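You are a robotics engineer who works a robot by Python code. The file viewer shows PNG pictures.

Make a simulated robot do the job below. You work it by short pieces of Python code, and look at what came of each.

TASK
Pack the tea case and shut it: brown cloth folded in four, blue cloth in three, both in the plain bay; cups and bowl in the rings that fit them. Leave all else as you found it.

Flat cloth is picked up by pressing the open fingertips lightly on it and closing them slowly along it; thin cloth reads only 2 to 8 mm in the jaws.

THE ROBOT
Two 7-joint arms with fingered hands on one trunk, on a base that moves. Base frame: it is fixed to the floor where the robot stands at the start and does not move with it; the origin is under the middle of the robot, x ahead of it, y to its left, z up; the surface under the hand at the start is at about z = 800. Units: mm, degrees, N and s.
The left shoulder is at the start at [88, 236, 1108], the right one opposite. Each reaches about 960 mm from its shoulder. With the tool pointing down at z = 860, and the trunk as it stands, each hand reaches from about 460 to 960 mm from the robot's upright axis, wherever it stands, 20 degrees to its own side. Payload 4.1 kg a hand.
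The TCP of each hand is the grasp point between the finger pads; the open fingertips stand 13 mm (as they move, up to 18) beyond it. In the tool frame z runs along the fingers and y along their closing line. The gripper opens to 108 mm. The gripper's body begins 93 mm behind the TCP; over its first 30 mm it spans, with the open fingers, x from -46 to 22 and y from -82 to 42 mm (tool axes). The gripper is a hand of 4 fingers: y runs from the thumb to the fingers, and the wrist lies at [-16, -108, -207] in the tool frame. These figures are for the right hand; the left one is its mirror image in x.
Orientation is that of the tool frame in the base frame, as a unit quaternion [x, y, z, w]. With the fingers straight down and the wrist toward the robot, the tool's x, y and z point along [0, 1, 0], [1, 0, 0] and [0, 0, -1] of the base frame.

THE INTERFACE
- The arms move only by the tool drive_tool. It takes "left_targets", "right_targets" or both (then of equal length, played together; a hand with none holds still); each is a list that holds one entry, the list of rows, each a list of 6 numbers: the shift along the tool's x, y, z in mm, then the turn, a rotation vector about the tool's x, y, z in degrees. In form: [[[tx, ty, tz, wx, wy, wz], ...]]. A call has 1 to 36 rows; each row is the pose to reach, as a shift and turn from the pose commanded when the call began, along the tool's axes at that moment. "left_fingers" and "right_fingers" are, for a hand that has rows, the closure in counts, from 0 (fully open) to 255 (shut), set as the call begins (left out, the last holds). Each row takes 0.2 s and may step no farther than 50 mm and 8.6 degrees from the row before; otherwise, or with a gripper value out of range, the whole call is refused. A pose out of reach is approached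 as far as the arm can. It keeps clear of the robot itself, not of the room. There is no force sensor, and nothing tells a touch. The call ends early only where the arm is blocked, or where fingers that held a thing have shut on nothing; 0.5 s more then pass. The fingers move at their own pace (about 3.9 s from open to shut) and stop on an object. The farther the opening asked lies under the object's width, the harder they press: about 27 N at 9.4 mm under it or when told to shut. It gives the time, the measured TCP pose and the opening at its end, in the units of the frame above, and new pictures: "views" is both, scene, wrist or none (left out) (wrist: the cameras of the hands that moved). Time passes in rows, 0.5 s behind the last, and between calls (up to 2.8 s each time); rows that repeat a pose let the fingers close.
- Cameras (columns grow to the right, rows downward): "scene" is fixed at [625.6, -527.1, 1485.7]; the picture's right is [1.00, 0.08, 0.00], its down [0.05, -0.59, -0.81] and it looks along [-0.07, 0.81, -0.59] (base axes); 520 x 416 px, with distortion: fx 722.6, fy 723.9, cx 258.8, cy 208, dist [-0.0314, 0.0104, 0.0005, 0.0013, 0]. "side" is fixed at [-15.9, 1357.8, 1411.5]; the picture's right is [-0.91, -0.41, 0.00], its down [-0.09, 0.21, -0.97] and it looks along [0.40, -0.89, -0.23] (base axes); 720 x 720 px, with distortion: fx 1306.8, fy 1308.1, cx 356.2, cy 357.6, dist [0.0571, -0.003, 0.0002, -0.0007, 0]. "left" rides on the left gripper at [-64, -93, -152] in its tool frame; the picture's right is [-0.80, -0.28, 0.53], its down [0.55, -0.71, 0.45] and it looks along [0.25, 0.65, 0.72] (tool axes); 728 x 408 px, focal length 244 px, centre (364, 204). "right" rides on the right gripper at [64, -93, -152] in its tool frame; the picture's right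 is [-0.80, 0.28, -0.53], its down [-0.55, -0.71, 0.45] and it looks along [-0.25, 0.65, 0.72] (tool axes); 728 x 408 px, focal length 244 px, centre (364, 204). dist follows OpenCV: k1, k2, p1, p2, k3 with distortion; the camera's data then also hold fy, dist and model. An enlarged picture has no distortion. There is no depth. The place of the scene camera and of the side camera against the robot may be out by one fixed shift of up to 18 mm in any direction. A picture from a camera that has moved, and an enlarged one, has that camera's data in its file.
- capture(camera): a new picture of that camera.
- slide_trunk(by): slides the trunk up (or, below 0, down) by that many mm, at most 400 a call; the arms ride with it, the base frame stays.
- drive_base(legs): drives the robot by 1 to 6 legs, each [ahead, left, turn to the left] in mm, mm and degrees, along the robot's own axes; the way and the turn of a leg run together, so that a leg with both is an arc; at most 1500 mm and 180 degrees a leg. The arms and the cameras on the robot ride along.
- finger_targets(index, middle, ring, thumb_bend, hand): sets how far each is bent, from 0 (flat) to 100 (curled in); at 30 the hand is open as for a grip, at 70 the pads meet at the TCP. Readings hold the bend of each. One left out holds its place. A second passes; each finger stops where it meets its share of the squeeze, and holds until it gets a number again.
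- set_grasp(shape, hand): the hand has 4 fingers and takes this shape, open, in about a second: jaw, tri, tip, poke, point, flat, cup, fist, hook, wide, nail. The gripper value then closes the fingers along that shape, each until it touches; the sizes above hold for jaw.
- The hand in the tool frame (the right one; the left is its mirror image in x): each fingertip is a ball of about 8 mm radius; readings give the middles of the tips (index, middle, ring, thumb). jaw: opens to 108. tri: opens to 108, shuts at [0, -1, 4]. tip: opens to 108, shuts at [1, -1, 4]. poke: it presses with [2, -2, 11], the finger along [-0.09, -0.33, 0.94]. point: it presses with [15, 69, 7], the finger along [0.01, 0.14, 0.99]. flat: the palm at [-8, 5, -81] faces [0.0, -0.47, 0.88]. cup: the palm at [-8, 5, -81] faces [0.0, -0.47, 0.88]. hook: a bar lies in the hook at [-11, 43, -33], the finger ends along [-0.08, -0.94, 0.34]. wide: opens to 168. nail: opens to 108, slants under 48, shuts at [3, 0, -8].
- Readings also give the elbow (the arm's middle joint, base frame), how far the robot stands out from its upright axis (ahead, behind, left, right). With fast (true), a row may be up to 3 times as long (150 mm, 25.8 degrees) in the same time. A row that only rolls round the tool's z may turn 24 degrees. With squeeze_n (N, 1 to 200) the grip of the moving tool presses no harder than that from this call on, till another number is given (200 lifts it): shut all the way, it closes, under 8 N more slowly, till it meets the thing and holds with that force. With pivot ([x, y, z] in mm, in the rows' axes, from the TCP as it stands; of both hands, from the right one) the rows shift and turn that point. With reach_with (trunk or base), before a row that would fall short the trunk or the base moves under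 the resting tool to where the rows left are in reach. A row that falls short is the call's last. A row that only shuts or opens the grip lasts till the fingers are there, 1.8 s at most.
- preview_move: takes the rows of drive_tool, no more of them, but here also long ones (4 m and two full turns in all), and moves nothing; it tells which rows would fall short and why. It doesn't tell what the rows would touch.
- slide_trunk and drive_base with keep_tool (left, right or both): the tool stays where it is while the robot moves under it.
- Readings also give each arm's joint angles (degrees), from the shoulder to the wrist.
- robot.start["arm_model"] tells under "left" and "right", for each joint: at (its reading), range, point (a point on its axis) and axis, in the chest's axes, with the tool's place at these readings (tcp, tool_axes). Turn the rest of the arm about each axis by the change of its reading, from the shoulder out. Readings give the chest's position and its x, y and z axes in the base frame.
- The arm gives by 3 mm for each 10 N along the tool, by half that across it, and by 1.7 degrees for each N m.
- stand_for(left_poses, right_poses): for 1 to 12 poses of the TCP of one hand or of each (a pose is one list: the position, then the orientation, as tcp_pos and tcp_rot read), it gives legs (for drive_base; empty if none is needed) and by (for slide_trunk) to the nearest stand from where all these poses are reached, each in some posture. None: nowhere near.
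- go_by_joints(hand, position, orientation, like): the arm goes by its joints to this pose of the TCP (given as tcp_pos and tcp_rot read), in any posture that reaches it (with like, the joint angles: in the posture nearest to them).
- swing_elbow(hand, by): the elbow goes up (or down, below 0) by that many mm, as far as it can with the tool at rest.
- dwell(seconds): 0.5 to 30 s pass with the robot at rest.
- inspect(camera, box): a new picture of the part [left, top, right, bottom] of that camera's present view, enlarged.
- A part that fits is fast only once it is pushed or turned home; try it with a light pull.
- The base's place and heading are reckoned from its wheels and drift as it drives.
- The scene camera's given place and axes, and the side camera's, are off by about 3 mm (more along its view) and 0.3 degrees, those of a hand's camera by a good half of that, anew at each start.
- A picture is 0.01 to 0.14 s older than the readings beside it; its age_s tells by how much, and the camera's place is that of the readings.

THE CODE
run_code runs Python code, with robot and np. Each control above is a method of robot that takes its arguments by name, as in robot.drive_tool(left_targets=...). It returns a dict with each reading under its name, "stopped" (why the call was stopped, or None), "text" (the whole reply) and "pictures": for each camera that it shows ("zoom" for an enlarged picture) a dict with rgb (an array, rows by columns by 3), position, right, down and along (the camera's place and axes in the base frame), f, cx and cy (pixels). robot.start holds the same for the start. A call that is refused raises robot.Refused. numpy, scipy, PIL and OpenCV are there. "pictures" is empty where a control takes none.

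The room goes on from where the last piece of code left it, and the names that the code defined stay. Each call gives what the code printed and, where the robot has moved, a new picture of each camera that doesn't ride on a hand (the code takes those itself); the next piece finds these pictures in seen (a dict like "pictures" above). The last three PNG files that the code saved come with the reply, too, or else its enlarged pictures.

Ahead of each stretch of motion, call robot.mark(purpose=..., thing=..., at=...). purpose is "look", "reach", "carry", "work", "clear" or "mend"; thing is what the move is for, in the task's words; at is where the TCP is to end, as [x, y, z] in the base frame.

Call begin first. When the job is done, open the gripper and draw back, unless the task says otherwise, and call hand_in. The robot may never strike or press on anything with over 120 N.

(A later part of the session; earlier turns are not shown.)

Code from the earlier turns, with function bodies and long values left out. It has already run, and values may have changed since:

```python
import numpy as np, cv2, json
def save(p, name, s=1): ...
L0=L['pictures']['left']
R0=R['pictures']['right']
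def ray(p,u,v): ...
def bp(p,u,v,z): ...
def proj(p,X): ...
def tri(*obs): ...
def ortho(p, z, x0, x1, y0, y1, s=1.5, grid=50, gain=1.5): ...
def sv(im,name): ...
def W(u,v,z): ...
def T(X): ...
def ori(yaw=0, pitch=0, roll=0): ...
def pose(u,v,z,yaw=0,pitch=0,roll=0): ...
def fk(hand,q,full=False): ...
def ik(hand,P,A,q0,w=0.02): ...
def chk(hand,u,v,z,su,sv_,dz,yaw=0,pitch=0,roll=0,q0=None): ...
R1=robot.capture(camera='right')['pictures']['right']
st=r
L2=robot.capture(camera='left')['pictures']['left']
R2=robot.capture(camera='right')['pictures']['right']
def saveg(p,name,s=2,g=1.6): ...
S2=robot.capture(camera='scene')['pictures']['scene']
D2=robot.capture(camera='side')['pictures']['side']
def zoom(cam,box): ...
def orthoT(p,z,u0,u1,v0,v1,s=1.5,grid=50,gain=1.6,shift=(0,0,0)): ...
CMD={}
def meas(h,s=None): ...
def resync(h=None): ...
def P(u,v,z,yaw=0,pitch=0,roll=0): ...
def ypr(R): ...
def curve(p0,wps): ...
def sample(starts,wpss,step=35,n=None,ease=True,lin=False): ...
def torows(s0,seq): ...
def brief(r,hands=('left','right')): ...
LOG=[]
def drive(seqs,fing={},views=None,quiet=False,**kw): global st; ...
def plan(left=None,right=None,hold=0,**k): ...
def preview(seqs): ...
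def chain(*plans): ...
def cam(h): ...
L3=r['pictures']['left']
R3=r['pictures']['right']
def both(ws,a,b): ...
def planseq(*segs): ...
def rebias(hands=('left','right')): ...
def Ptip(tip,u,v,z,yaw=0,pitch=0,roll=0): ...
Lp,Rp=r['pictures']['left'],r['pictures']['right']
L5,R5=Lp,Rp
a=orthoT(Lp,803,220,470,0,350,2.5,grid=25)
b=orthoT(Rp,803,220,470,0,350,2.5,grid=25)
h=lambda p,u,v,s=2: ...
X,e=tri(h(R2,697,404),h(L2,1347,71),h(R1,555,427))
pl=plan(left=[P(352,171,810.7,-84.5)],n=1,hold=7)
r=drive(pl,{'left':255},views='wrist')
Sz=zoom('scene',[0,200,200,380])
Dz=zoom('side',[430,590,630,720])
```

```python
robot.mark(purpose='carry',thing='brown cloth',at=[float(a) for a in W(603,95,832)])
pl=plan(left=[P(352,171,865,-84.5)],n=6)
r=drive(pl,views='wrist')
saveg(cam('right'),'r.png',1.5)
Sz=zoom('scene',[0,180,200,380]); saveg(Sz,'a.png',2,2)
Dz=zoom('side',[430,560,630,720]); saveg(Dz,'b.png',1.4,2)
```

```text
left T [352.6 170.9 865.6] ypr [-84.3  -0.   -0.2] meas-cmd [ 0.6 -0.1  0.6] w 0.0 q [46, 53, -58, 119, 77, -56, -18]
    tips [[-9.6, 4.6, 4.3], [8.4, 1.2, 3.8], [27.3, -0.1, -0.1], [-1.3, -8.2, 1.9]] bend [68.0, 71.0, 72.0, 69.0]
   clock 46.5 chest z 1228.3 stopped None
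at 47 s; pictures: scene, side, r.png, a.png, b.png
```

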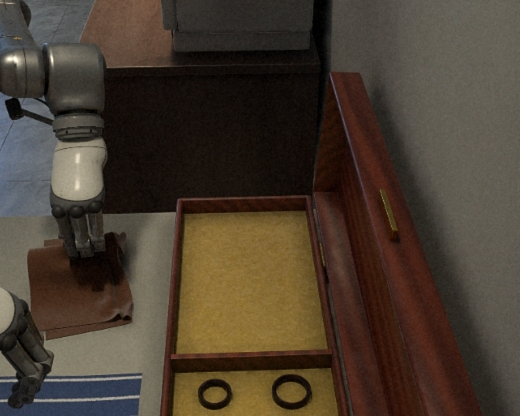

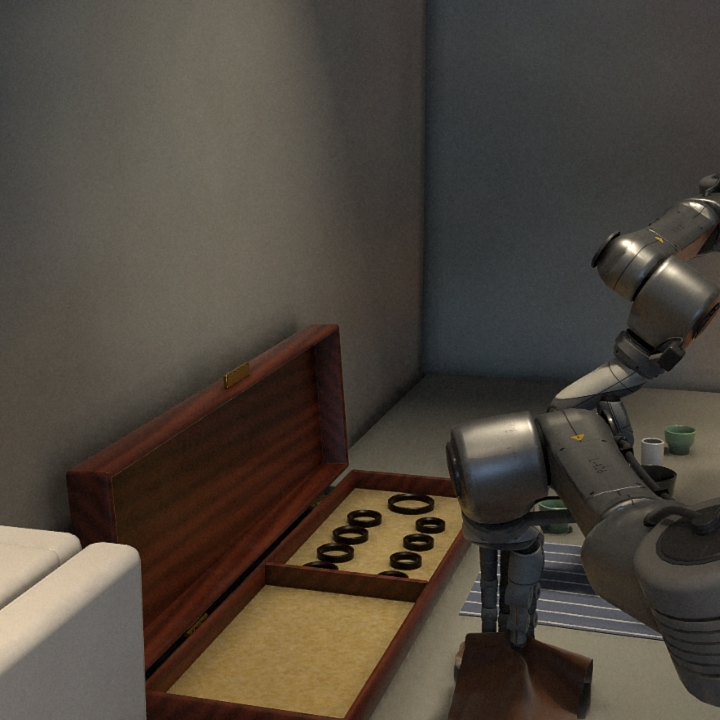

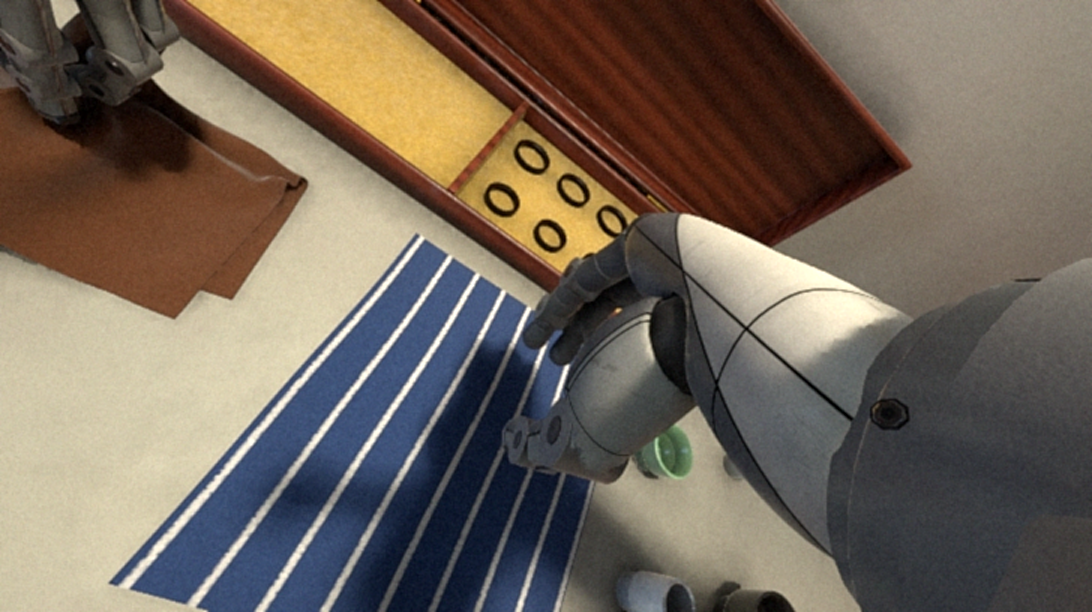

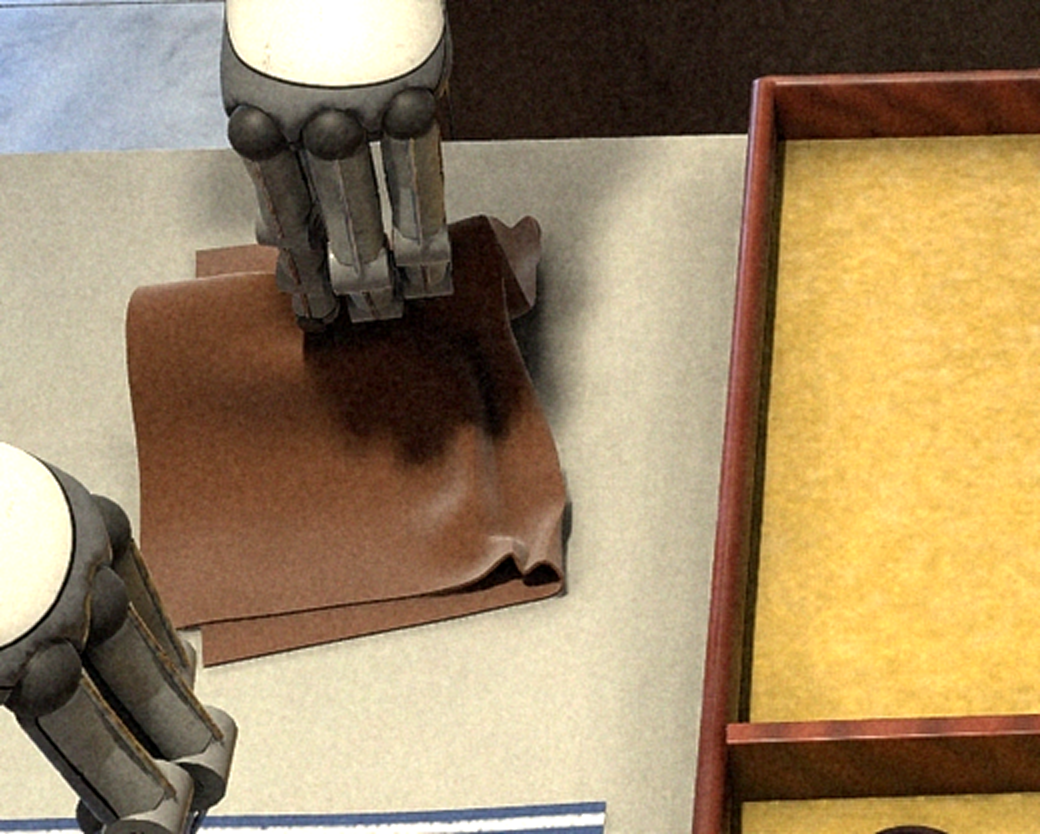

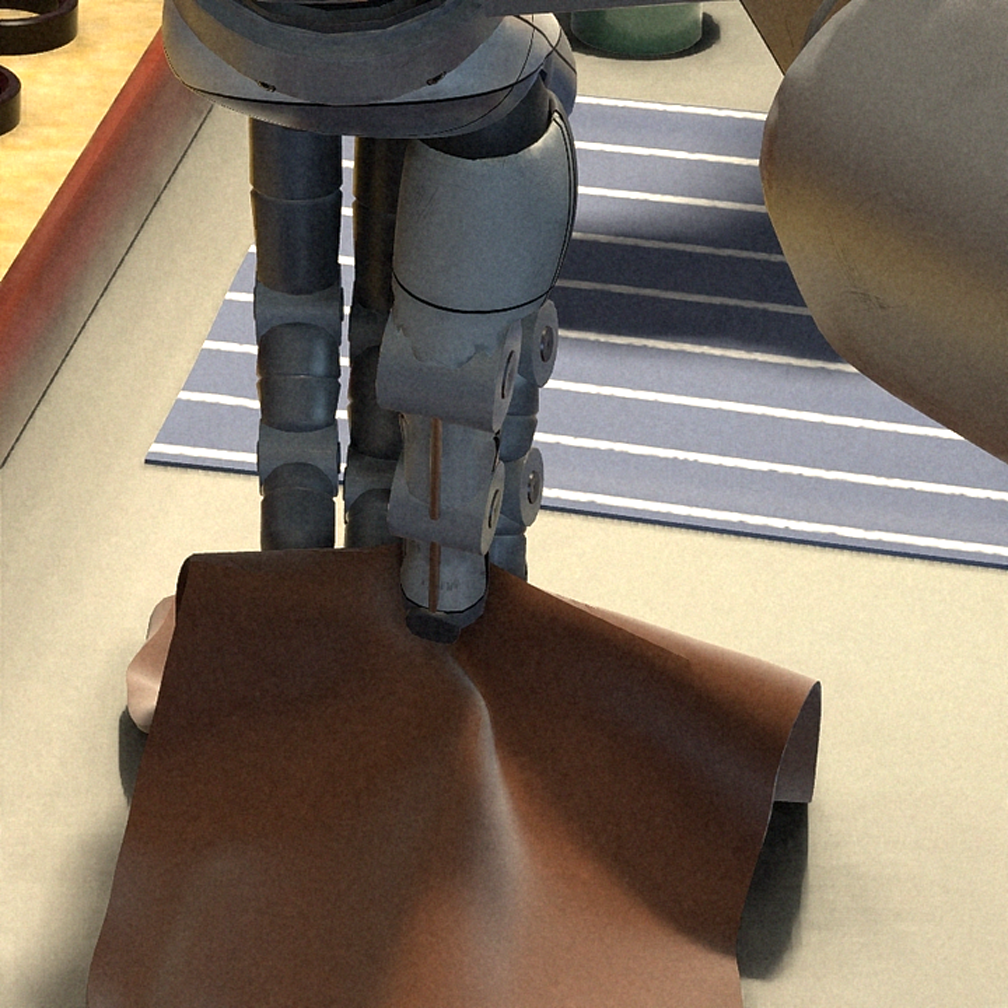

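```python
pl=plan(left=[P(353,172,940,-85,-3),P(368,185,992,-87,-8)],n=9)
r=drive(pl,views='wrist')
saveg(r['pictures']['left'],'l.png',1.5)
Sz=zoom('scene',[0,80,220,380]); saveg(Sz,'a.png',2,2)
Dz=zoom('side',[400,470,650,720]); saveg(Dz,'b.png',1.4,2)
```

```text
left T [368.4 184.9 992.7] ypr [-87.   -8.    0.1] meas-cmd [ 0.4 -0.1  0.7] w 0.0 q [61, 56, -54, 121, 90, -71, -14]
    tips [[-9.0, 5.2, 5.5], [10.6, -0.4, 3.8], [27.3, -0.1, -0.1], [-0.9, -8.3, 2.5]] bend [68.0, 71.0, 72.0, 70.0]
   clock 49.5 chest z 1228.3 stopped None
at 51 s; pictures: scene, side, l.png, a.png, b.png
```

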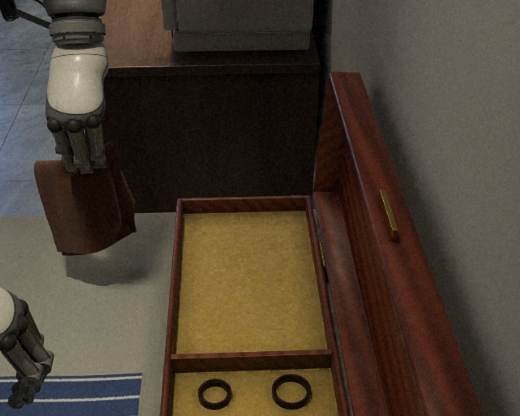

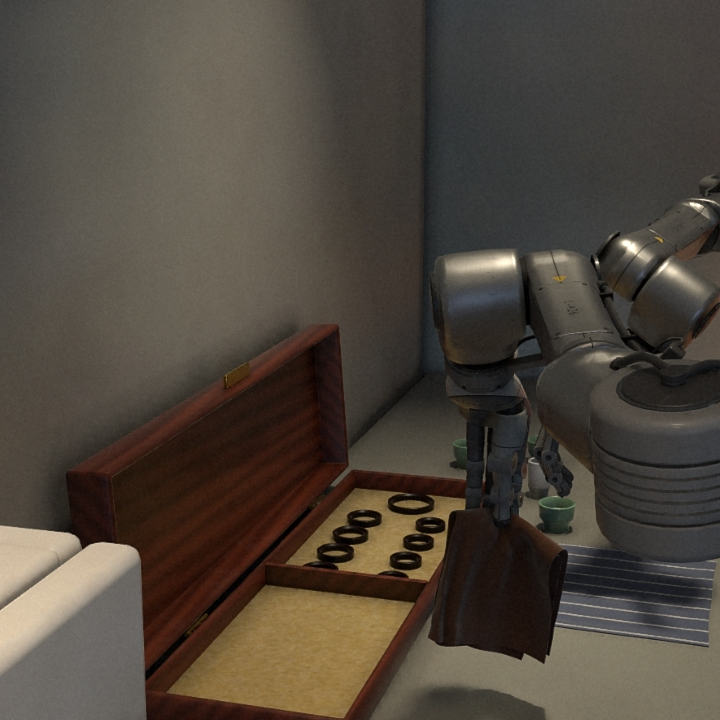

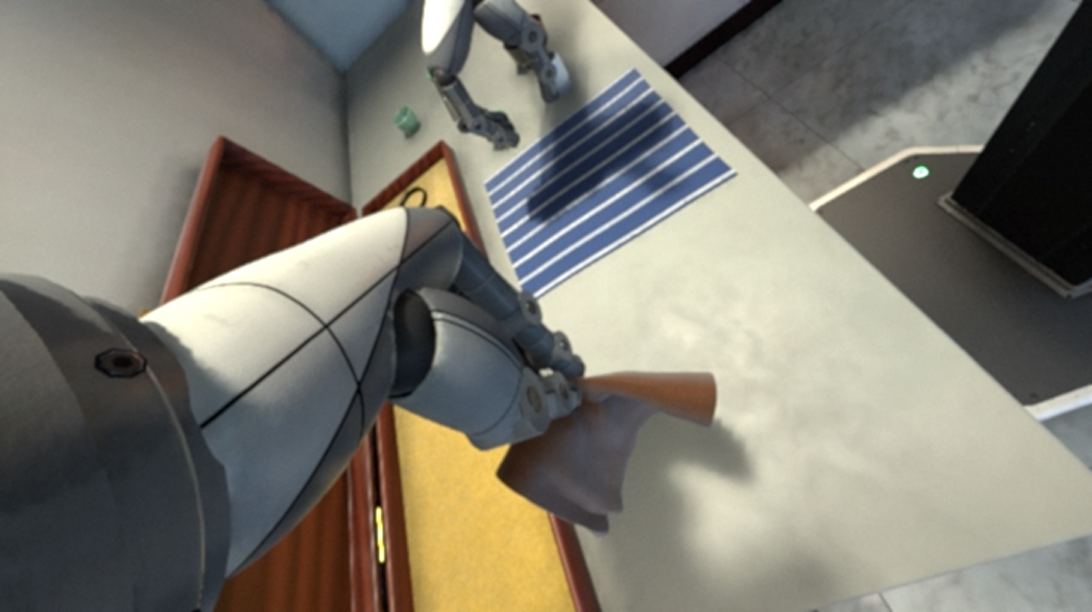

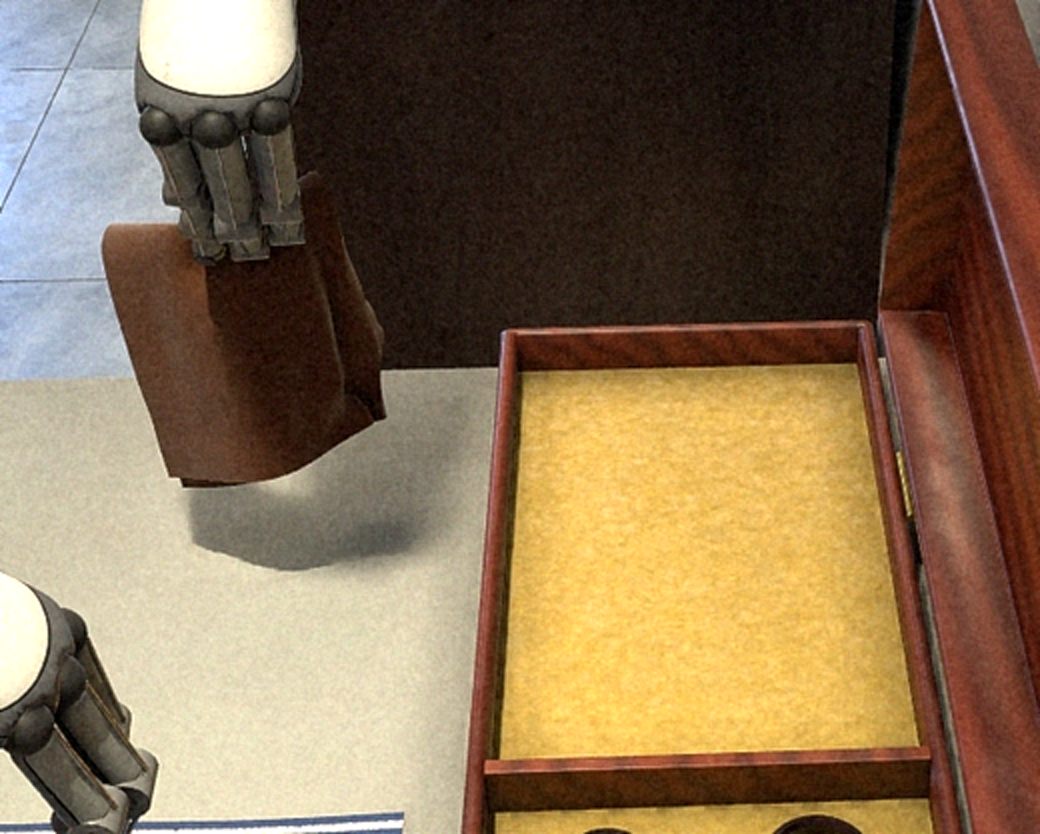

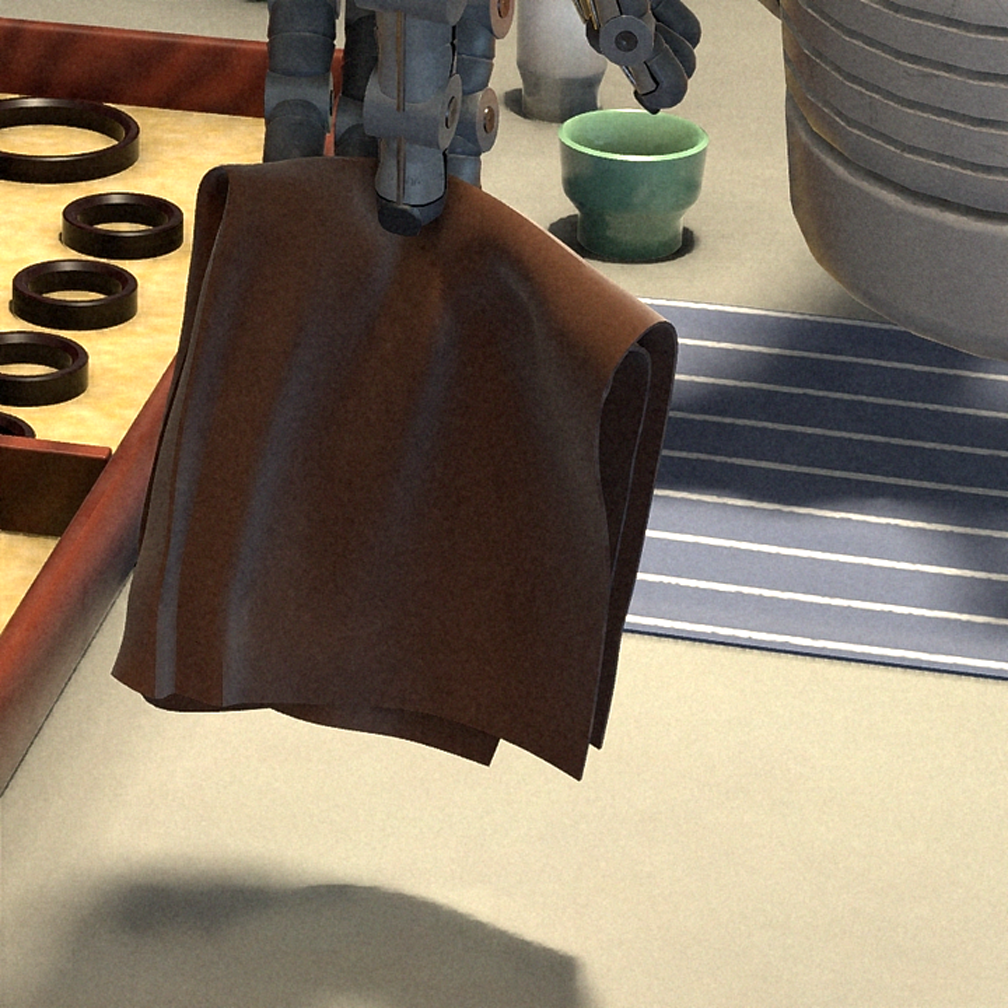

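```python
def base(legs,**k):
    global st
    p0={h:meas(h) for h in ('left','right')}; c0=dict(CMD)
    r=robot.drive_base(legs=legs,**k); st=r; LOG.append(r)
    for h in ('left','right'): CMD[h]=meas(h)
    b=r['robot x, y, heading']; print('base T',T([b[0],b[1],0]).round(1),b[2],'stopped',r['stopped']); brief(r); return r
r=base([[70,-40,0]])
p1=planseq(dict(left=[P(500,205,1010,-89,-12),P(590,262,1005,-90,-20),P(596,272,972,-90,-25)],step=26))
keep=dict(CMD); CMD['left']=p1['left'][-1]
p2=plan(left=[P(596,248,948,-90,-27),P(596,205,918,-90,-28),P(596,155,880,-90,-28),P(596,118,848,-90,-28),P(596,100,832,-90,-28)],n=13)
CMD.update(keep)
pv=preview(chain(p1,p2))
if 'every row' in pv['text']:
    r=drive(p1,views='wrist')
    saveg(r['pictures']['left'],'l.png',1.5)
    Sz=zoom('scene',[140,60,400,380]); saveg(Sz,'a.png',2,2)
    Dz=zoom('side',[100,450,370,720]); saveg(Dz,'b.png',1.4,2)
```

```text
base T [-112.9   29.3    0. ] 6.4 stopped None
left T [438.9 144.1 993.2] ypr [-87.1  -8.2   0.2] meas-cmd [0. 0. 0.] w 0.0 q [61, 56, -54, 121, 90, -71, -14]
    tips [[-9.0, 5.2, 5.5], [10.6, -0.4, 3.8], [27.3, -0.1, -0.1], [-1.1, -6.8, 3.1]] bend [68.0, 71.0, 72.0, 70.0]
right T [ 389.9 -150.6  930.2] ypr [ 0.2 -4.9  0.2] meas-cmd [0. 0. 0.] w 39.0 q [66, 64, -69, 127, -130, 78, -100]
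    tips [[9.4, 27.1, 4.9], [-9.7, 27.3, 3.5], [-27.0, 26.9, -0.3], [-2.3, -28.4, 3.2]] bend [56.0, 56.0, 56.0, 55.0]
   clock 52.5 chest z 1228.3 stopped None
24 rows: every row is in reach
left fingertips at the last pose, as now bent (base frame): [[571.0, 169.0, 825.0], [591.0, 175.0, 828.0], [607.0, 175.0, 832.0], [578.0, 179.0, 832.0]]
left T [596.3 272.  970.9] ypr [-89.9 -25.    0. ] meas-cmd [ 0.3 -0.  -1.1] w 0.0 q [70, 48, -59, 82, 90, -86, -44]
    tips [[-9.0, 5.2, 5.5], [10.6, -0.4, 3.8], [27.3, -0.1, -0.1], [-1.1, -6.8, 3.1]] bend [68.0, 71.0, 72.0, 70.0]
   clock 56.2 chest z 1228.3 stopped None
at 57 s; pictures: scene, side, l.png, a.png, b.png
```

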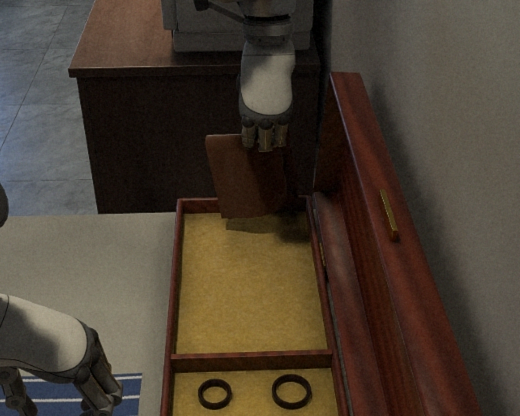

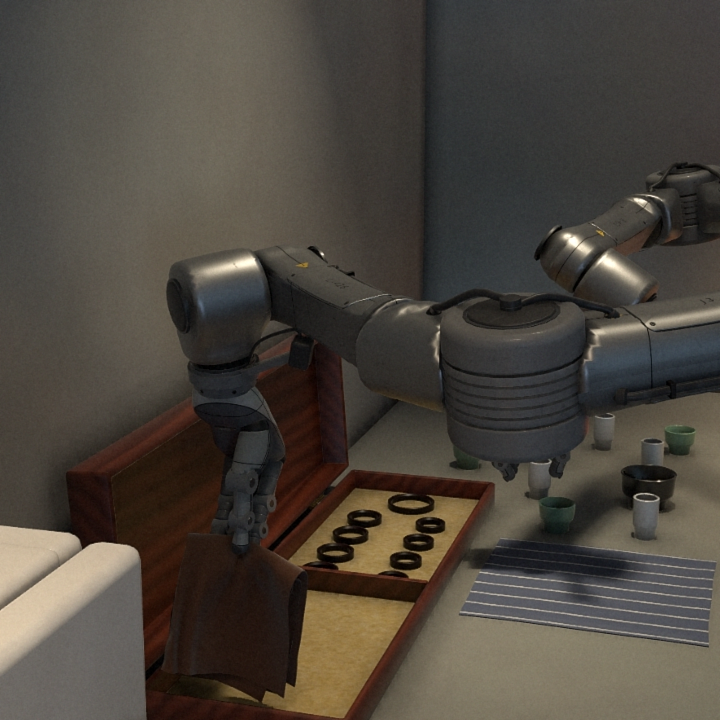

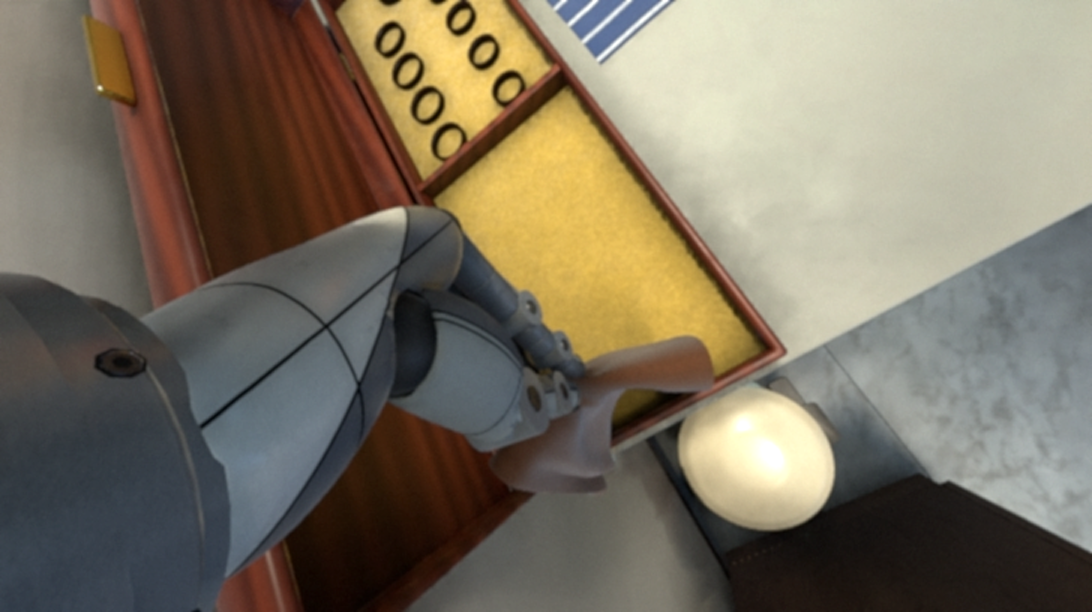

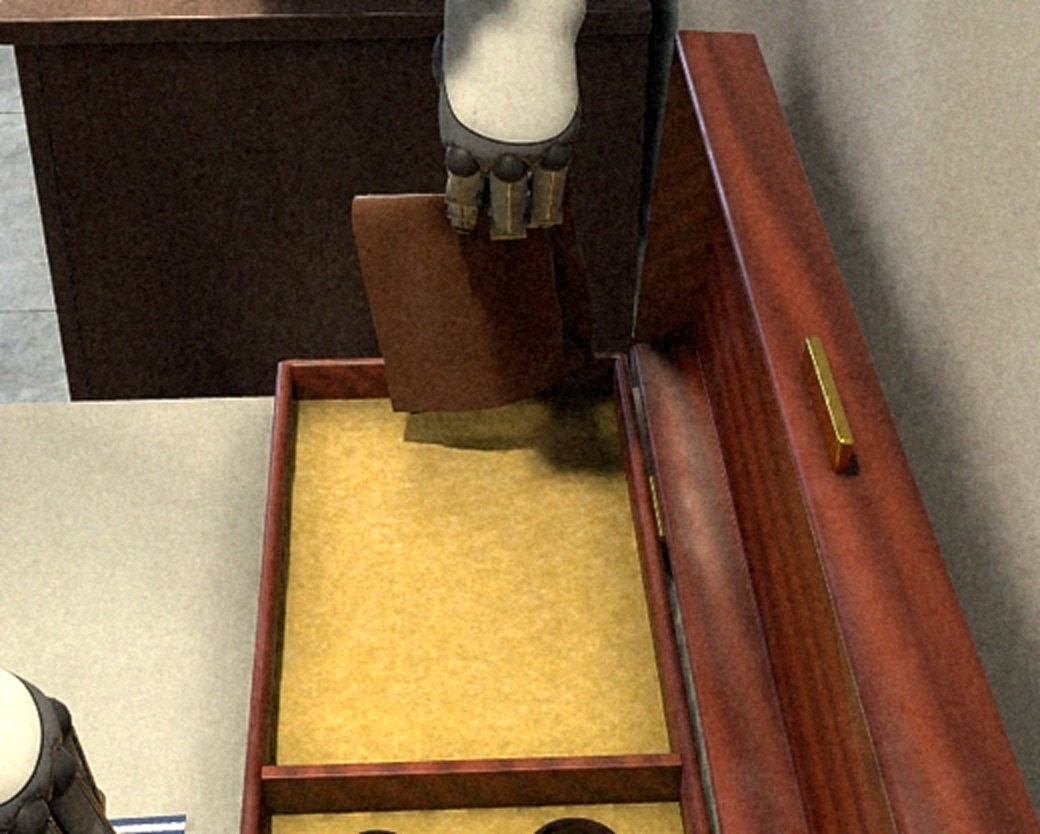

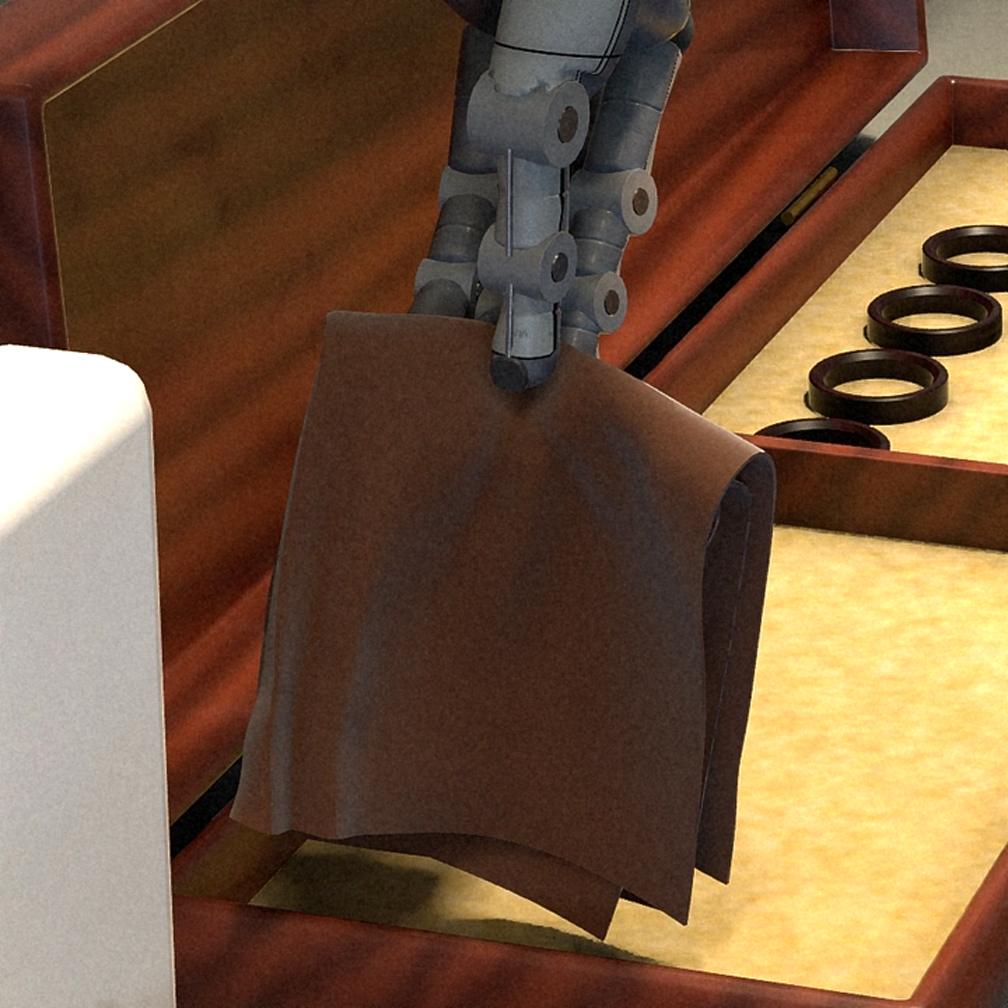

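```python
p2=plan(left=[P(596,245,947,-89,-27),P(597,203,917,-88,-28),P(599,155,880,-87,-28),P(601,118,848,-87,-28),P(602,100,832,-87,-28)],n=14)
r=drive(p2,views='wrist')
saveg(r['pictures']['left'],'l.png',1.5)
Sz=zoom('scene',[160,180,360,380]); saveg(Sz,'a.png',2,2)
Dz=zoom('side',[150,520,420,720]); saveg(Dz,'b.png',1.4,2)
```

```text
left T [602.3  98.9 831.2] ypr [-86.8 -27.8   0. ] meas-cmd [ 0.3 -1.1 -0.8] w 0.0 q [69, 23, -69, 64, 78, -75, -34]
    tips [[-9.0, 5.2, 5.5], [10.6, -0.4, 3.8], [27.3, -0.1, -0.1], [-1.1, -6.8, 3.1]] bend [68.0, 71.0, 72.0, 70.0]
   clock 60.1 chest z 1228.9 stopped None
at 60 s; pictures: scene, side, l.png, a.png, b.png
```

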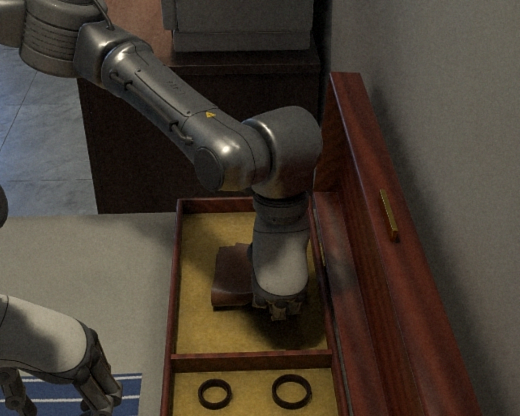

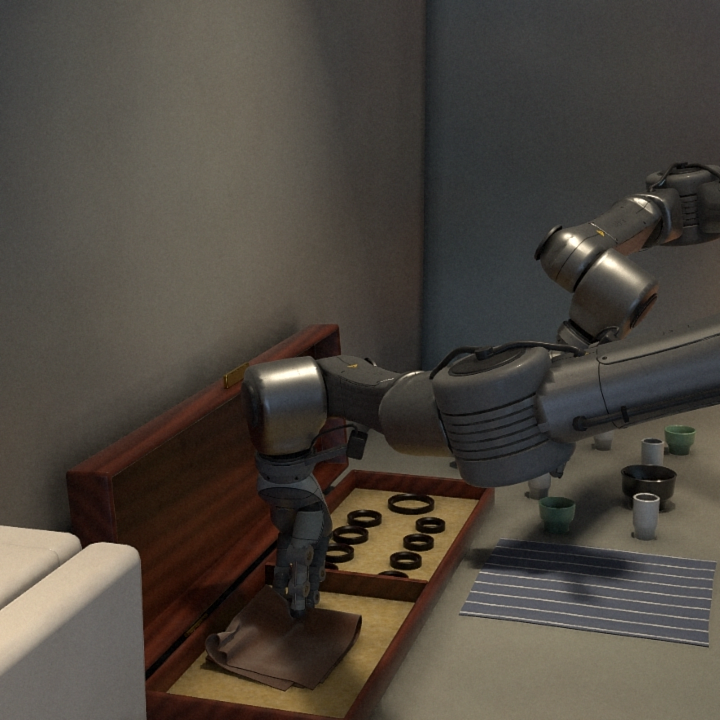

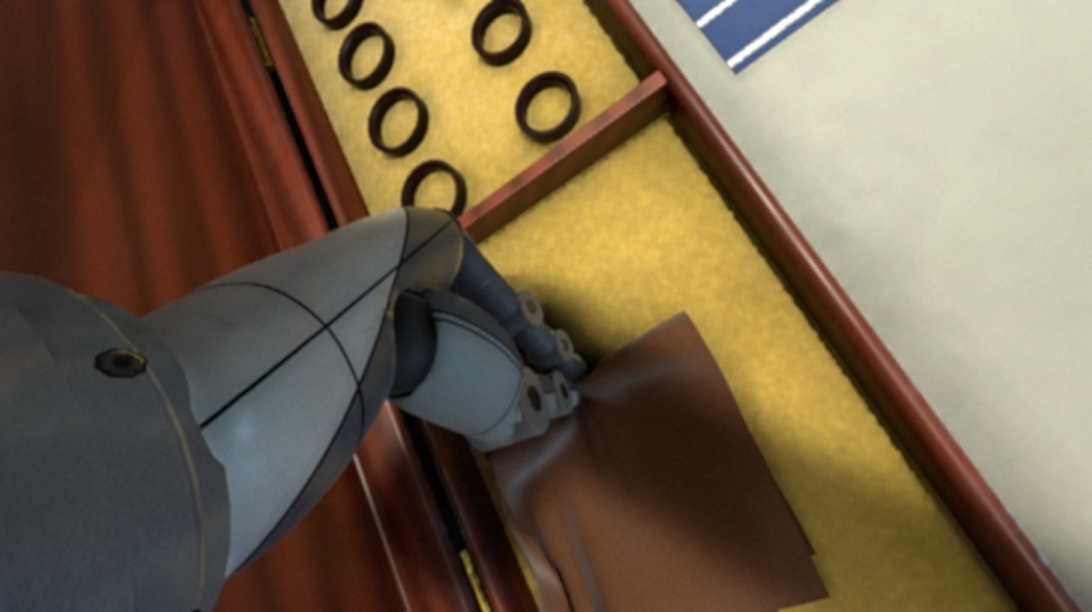

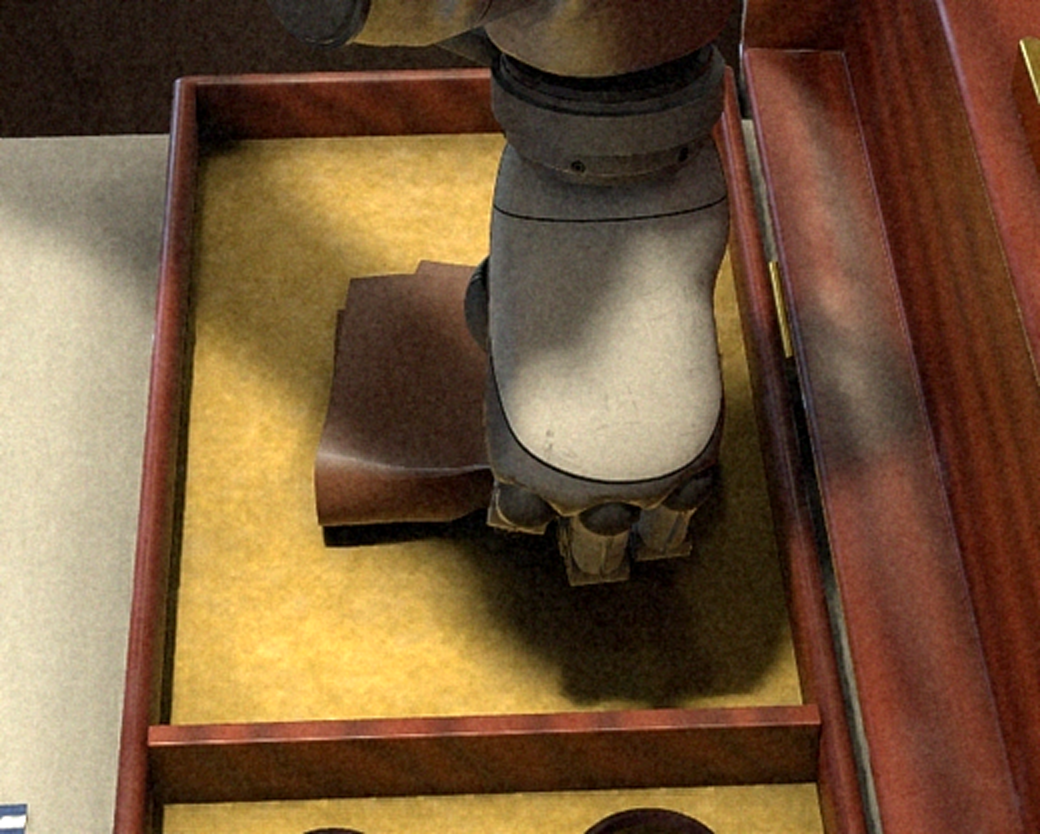

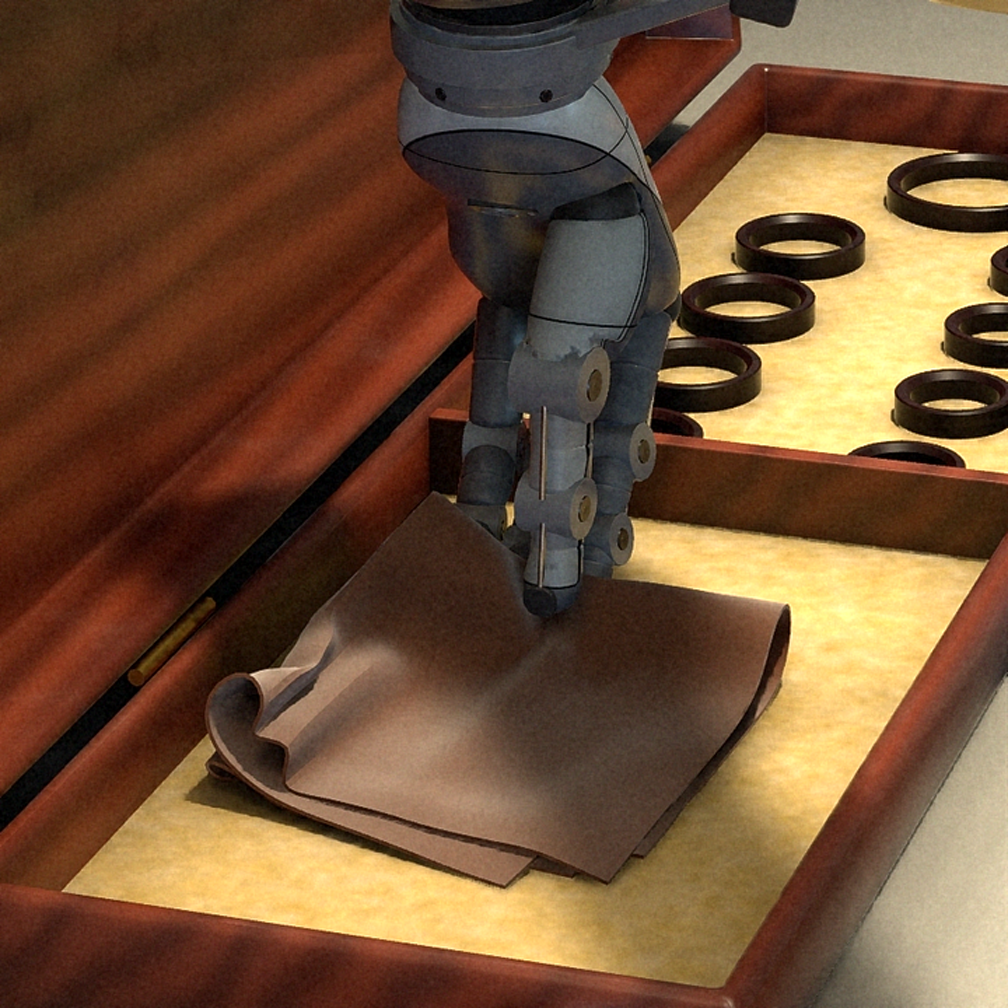

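```python
robot.mark(purpose='clear',thing='brown cloth',at=[float(a) for a in W(540,90,925)])
pl=planseq(dict(left=[P(602,96,835,-87,-24)],n=5,ease=False),dict(left=[P(598,95,870,-86,-20),P(540,90,925,-70,-14)],n=7))
r=drive(pl,{'left':175},views='wrist')
saveg(r['pictures']['left'],'l.png',1.5)
Sz=zoom('scene',[160,180,360,380]); saveg(Sz,'a.png',2,2)
Dz=zoom('side',[150,520,420,720]); saveg(Dz,'b.png',1.4,2)
```

```text
left T [539.8  89.6 924.6] ypr [-69.8 -14.1  -0.1] meas-cmd [-0.2 -0.4 -0.4] w 34.6 q [64, 39, -61, 98, 75, -72, -3]
    tips [[-7.2, 25.4, 3.5], [8.8, 26.0, 4.0], [26.7, 25.4, 0.4], [2.3, -25.3, 2.4]] bend [57.0, 57.0, 57.0, 57.0]
   clock 63.0 chest z 1227.5 stopped None
at 63 s; pictures: scene, side, l.png, a.png, b.png
```

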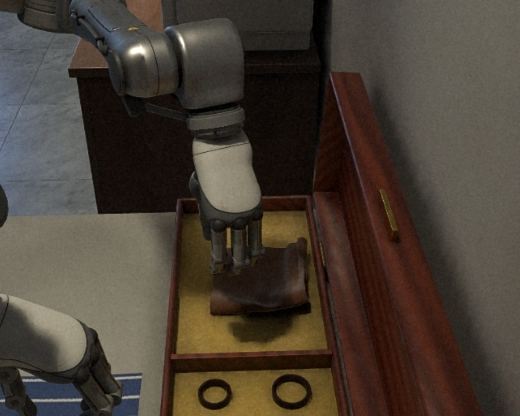

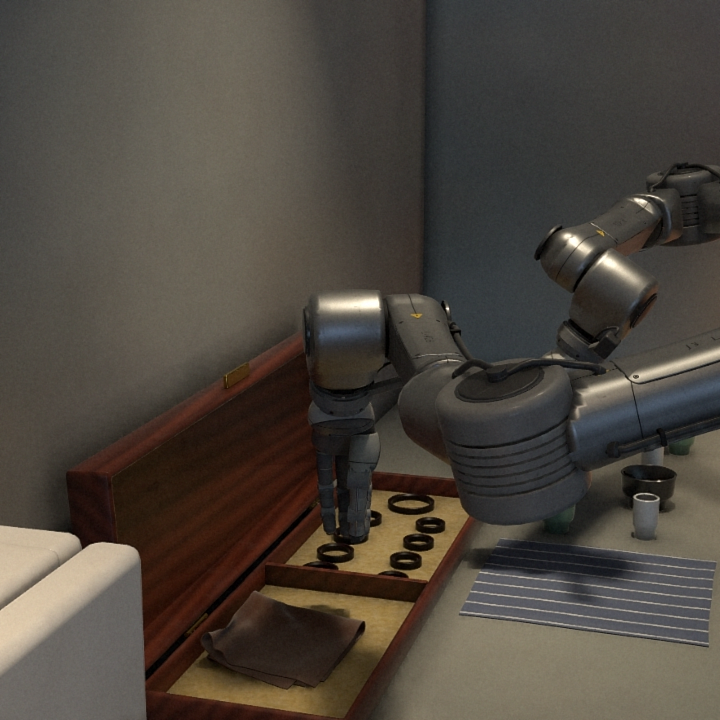

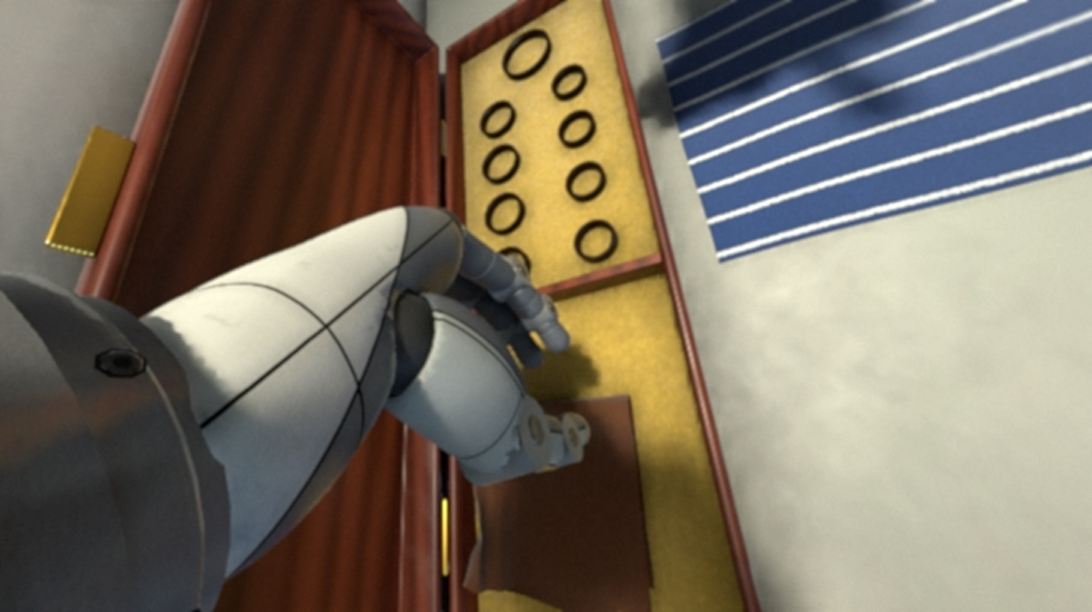

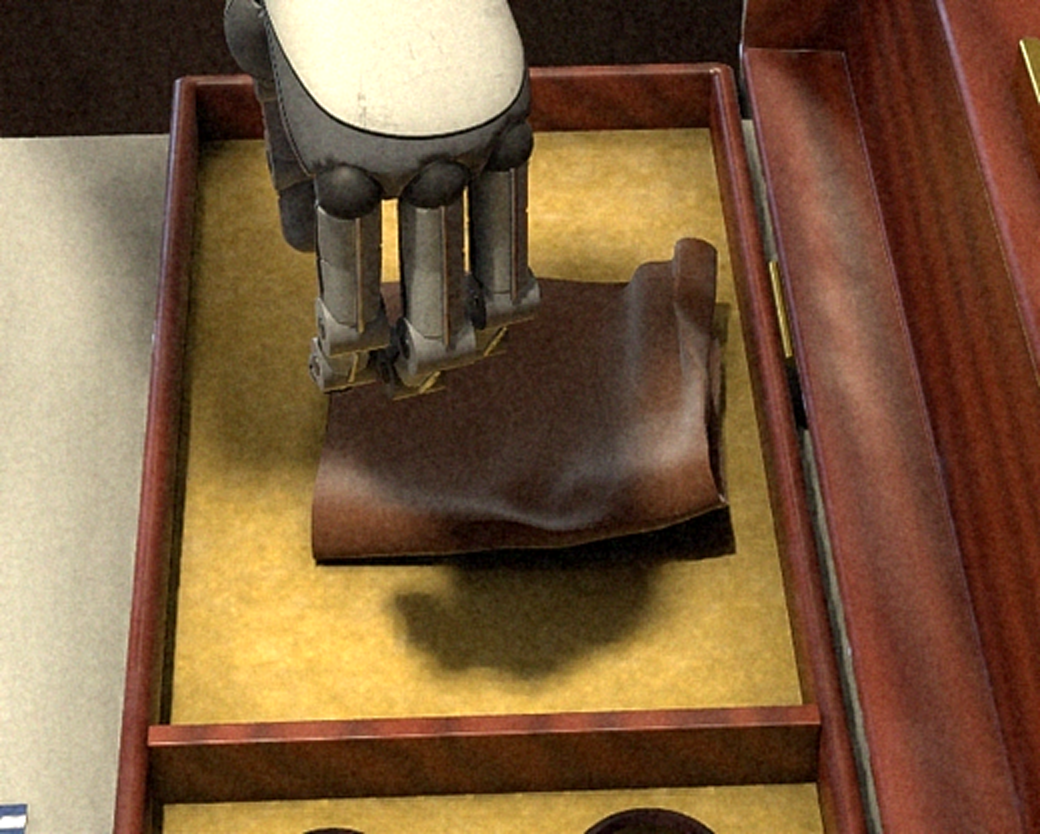

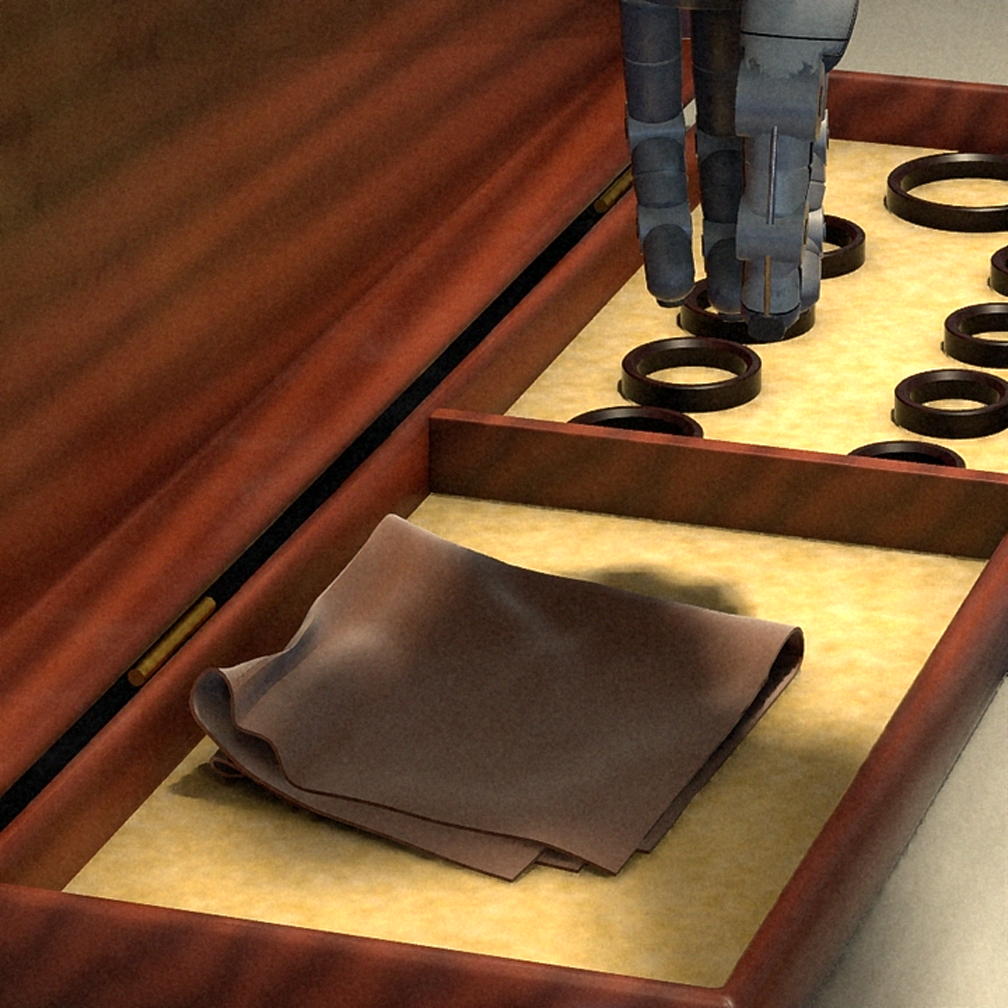

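```python
rebias()
uB,bL,bR=361,-20,-223
robot.mark(purpose='reach',thing='blue cloth',at=[float(a) for a in W(uB,bL,814)])
pl=plan(left=[P(430,25,905,-28,-6),P(uB+5,bL+3,865,-4,-1),P(uB,bL,838)],right=[P(375,-198,900,0,-2),P(uB+2,bR+2,865),P(uB,bR,838)],step=34)
keep=dict(CMD); CMD.update({k:pl[k][-1] for k in pl})
def bothv(ws,d=101.5): return dict(left=[P(w[0],w[1]+d,w[2],0,w[3]) for w in ws],right=[P(w[0],w[1]-d,w[2],0,w[3]) for w in ws])
rest=plan(**bothv([(uB,-121.5,812,0),(uB,-121.5,900,-12),(390,-115,1000,-22),(470,20,1040,-18),(590,160,1030,-10),(590,160,1000,-10),(503,160,915,-10),(590,160,835,-28)]),step=48,ease=False)
CMD.update(keep)
pv=preview(pl)
al=chain(pl,rest); sub={k:v[len(pl['left'])-1:][:36] for k,v in al.items()}; print(len(rest['left'])); preview(sub)
```

```text
13 rows: every row is in reach
left fingertips at the last pose, as now bent (base frame): [[387.0, 19.0, 834.0], [385.0, 36.0, 834.0], [383.0, 54.0, 838.0], [336.0, 23.0, 835.0]]
right fingertips at the last pose, as now bent (base frame): [[411.0, -165.0, 833.0], [414.0, -184.0, 834.0], [416.0, -201.0, 838.0], [358.0, -183.0, 835.0]]
25
26 rows: every row is in reach
left fingertips at the last pose, as now bent (base frame): [[576.0, 326.0, 819.0], [573.0, 343.0, 819.0], [573.0, 361.0, 823.0], [531.0, 331.0, 844.0]]
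right fingertips at the last pose, as now bent (base frame): [[599.0, 141.0, 818.0], [602.0, 123.0, 819.0], [606.0, 106.0, 823.0], [553.0, 125.0, 846.0]]
at 63 s; pictures: scene, side
```

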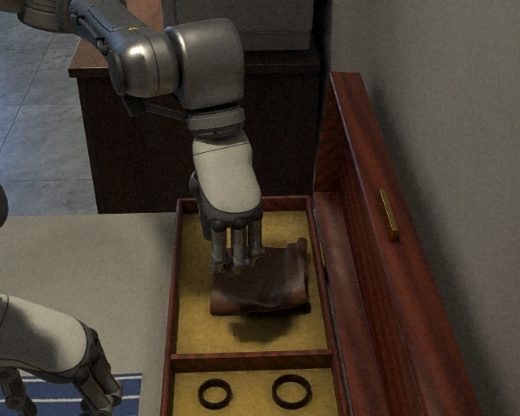

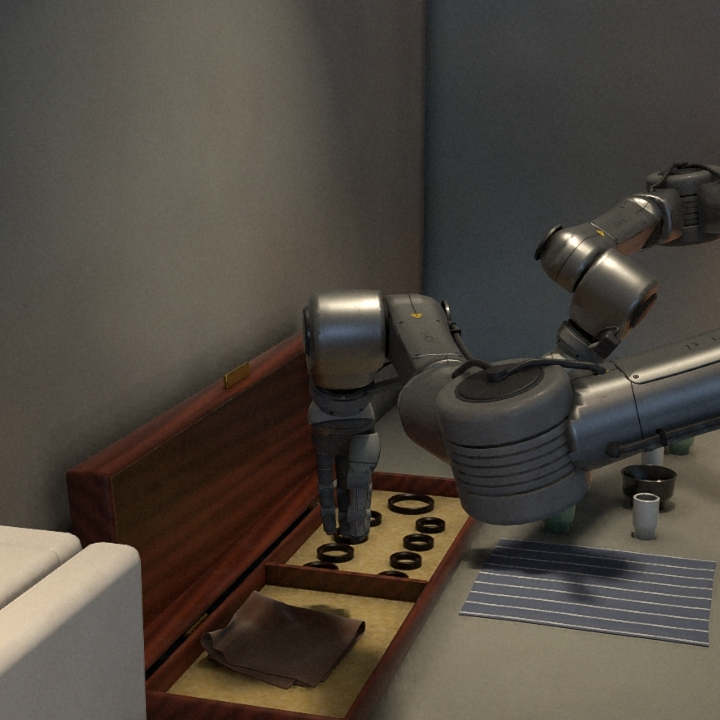

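```python
r=drive(pl,{'left':184,'right':184},views='wrist')
Lp,Rp=r['pictures']['left'],r['pictures']['right']; L6,R6=Lp,Rp
a=orthoT(Lp,802,220,490,-300,50,2.5,grid=25); b=orthoT(Rp,802,220,490,-300,50,2.5,grid=25)
sv(np.vstack([a,b]),'o1.png'); saveg(Rp,'r.png',1.5)
Sz=zoom('scene',[160,180,360,380]); saveg(Sz,'a.png',2,2); S6=Sz
```

```text
left T [362.4 -19.9 838.3] ypr [-0.2 -0.2  0.1] meas-cmd [1.4 0.1 0.3] w 29.6 q [43, 19, -78, 120, 8, -106, 92]
    tips [[-8.5, 21.5, 4.6], [10.5, 22.2, 4.1], [27.4, 23.8, -0.4], [1.4, -24.4, 3.0]] bend [59.0, 59.0, 59.0, 59.0]
right T [ 361.  -223.4  838.3] ypr [0.1 0.1 0.1] meas-cmd [-0.  -0.4  0.3] w 31.2 q [51, 71, -74, 130, -150, 67, -96]
    tips [[8.8, 21.9, 4.4], [-10.4, 23.0, 4.4], [-26.3, 23.2, 0.2], [-1.1, -22.8, 3.3]] bend [59.0, 59.0, 59.0, 59.0]
   clock 66.5 chest z 1229.0 stopped None
at 67 s; pictures: scene, side, o1.png, r.png, a.png
```

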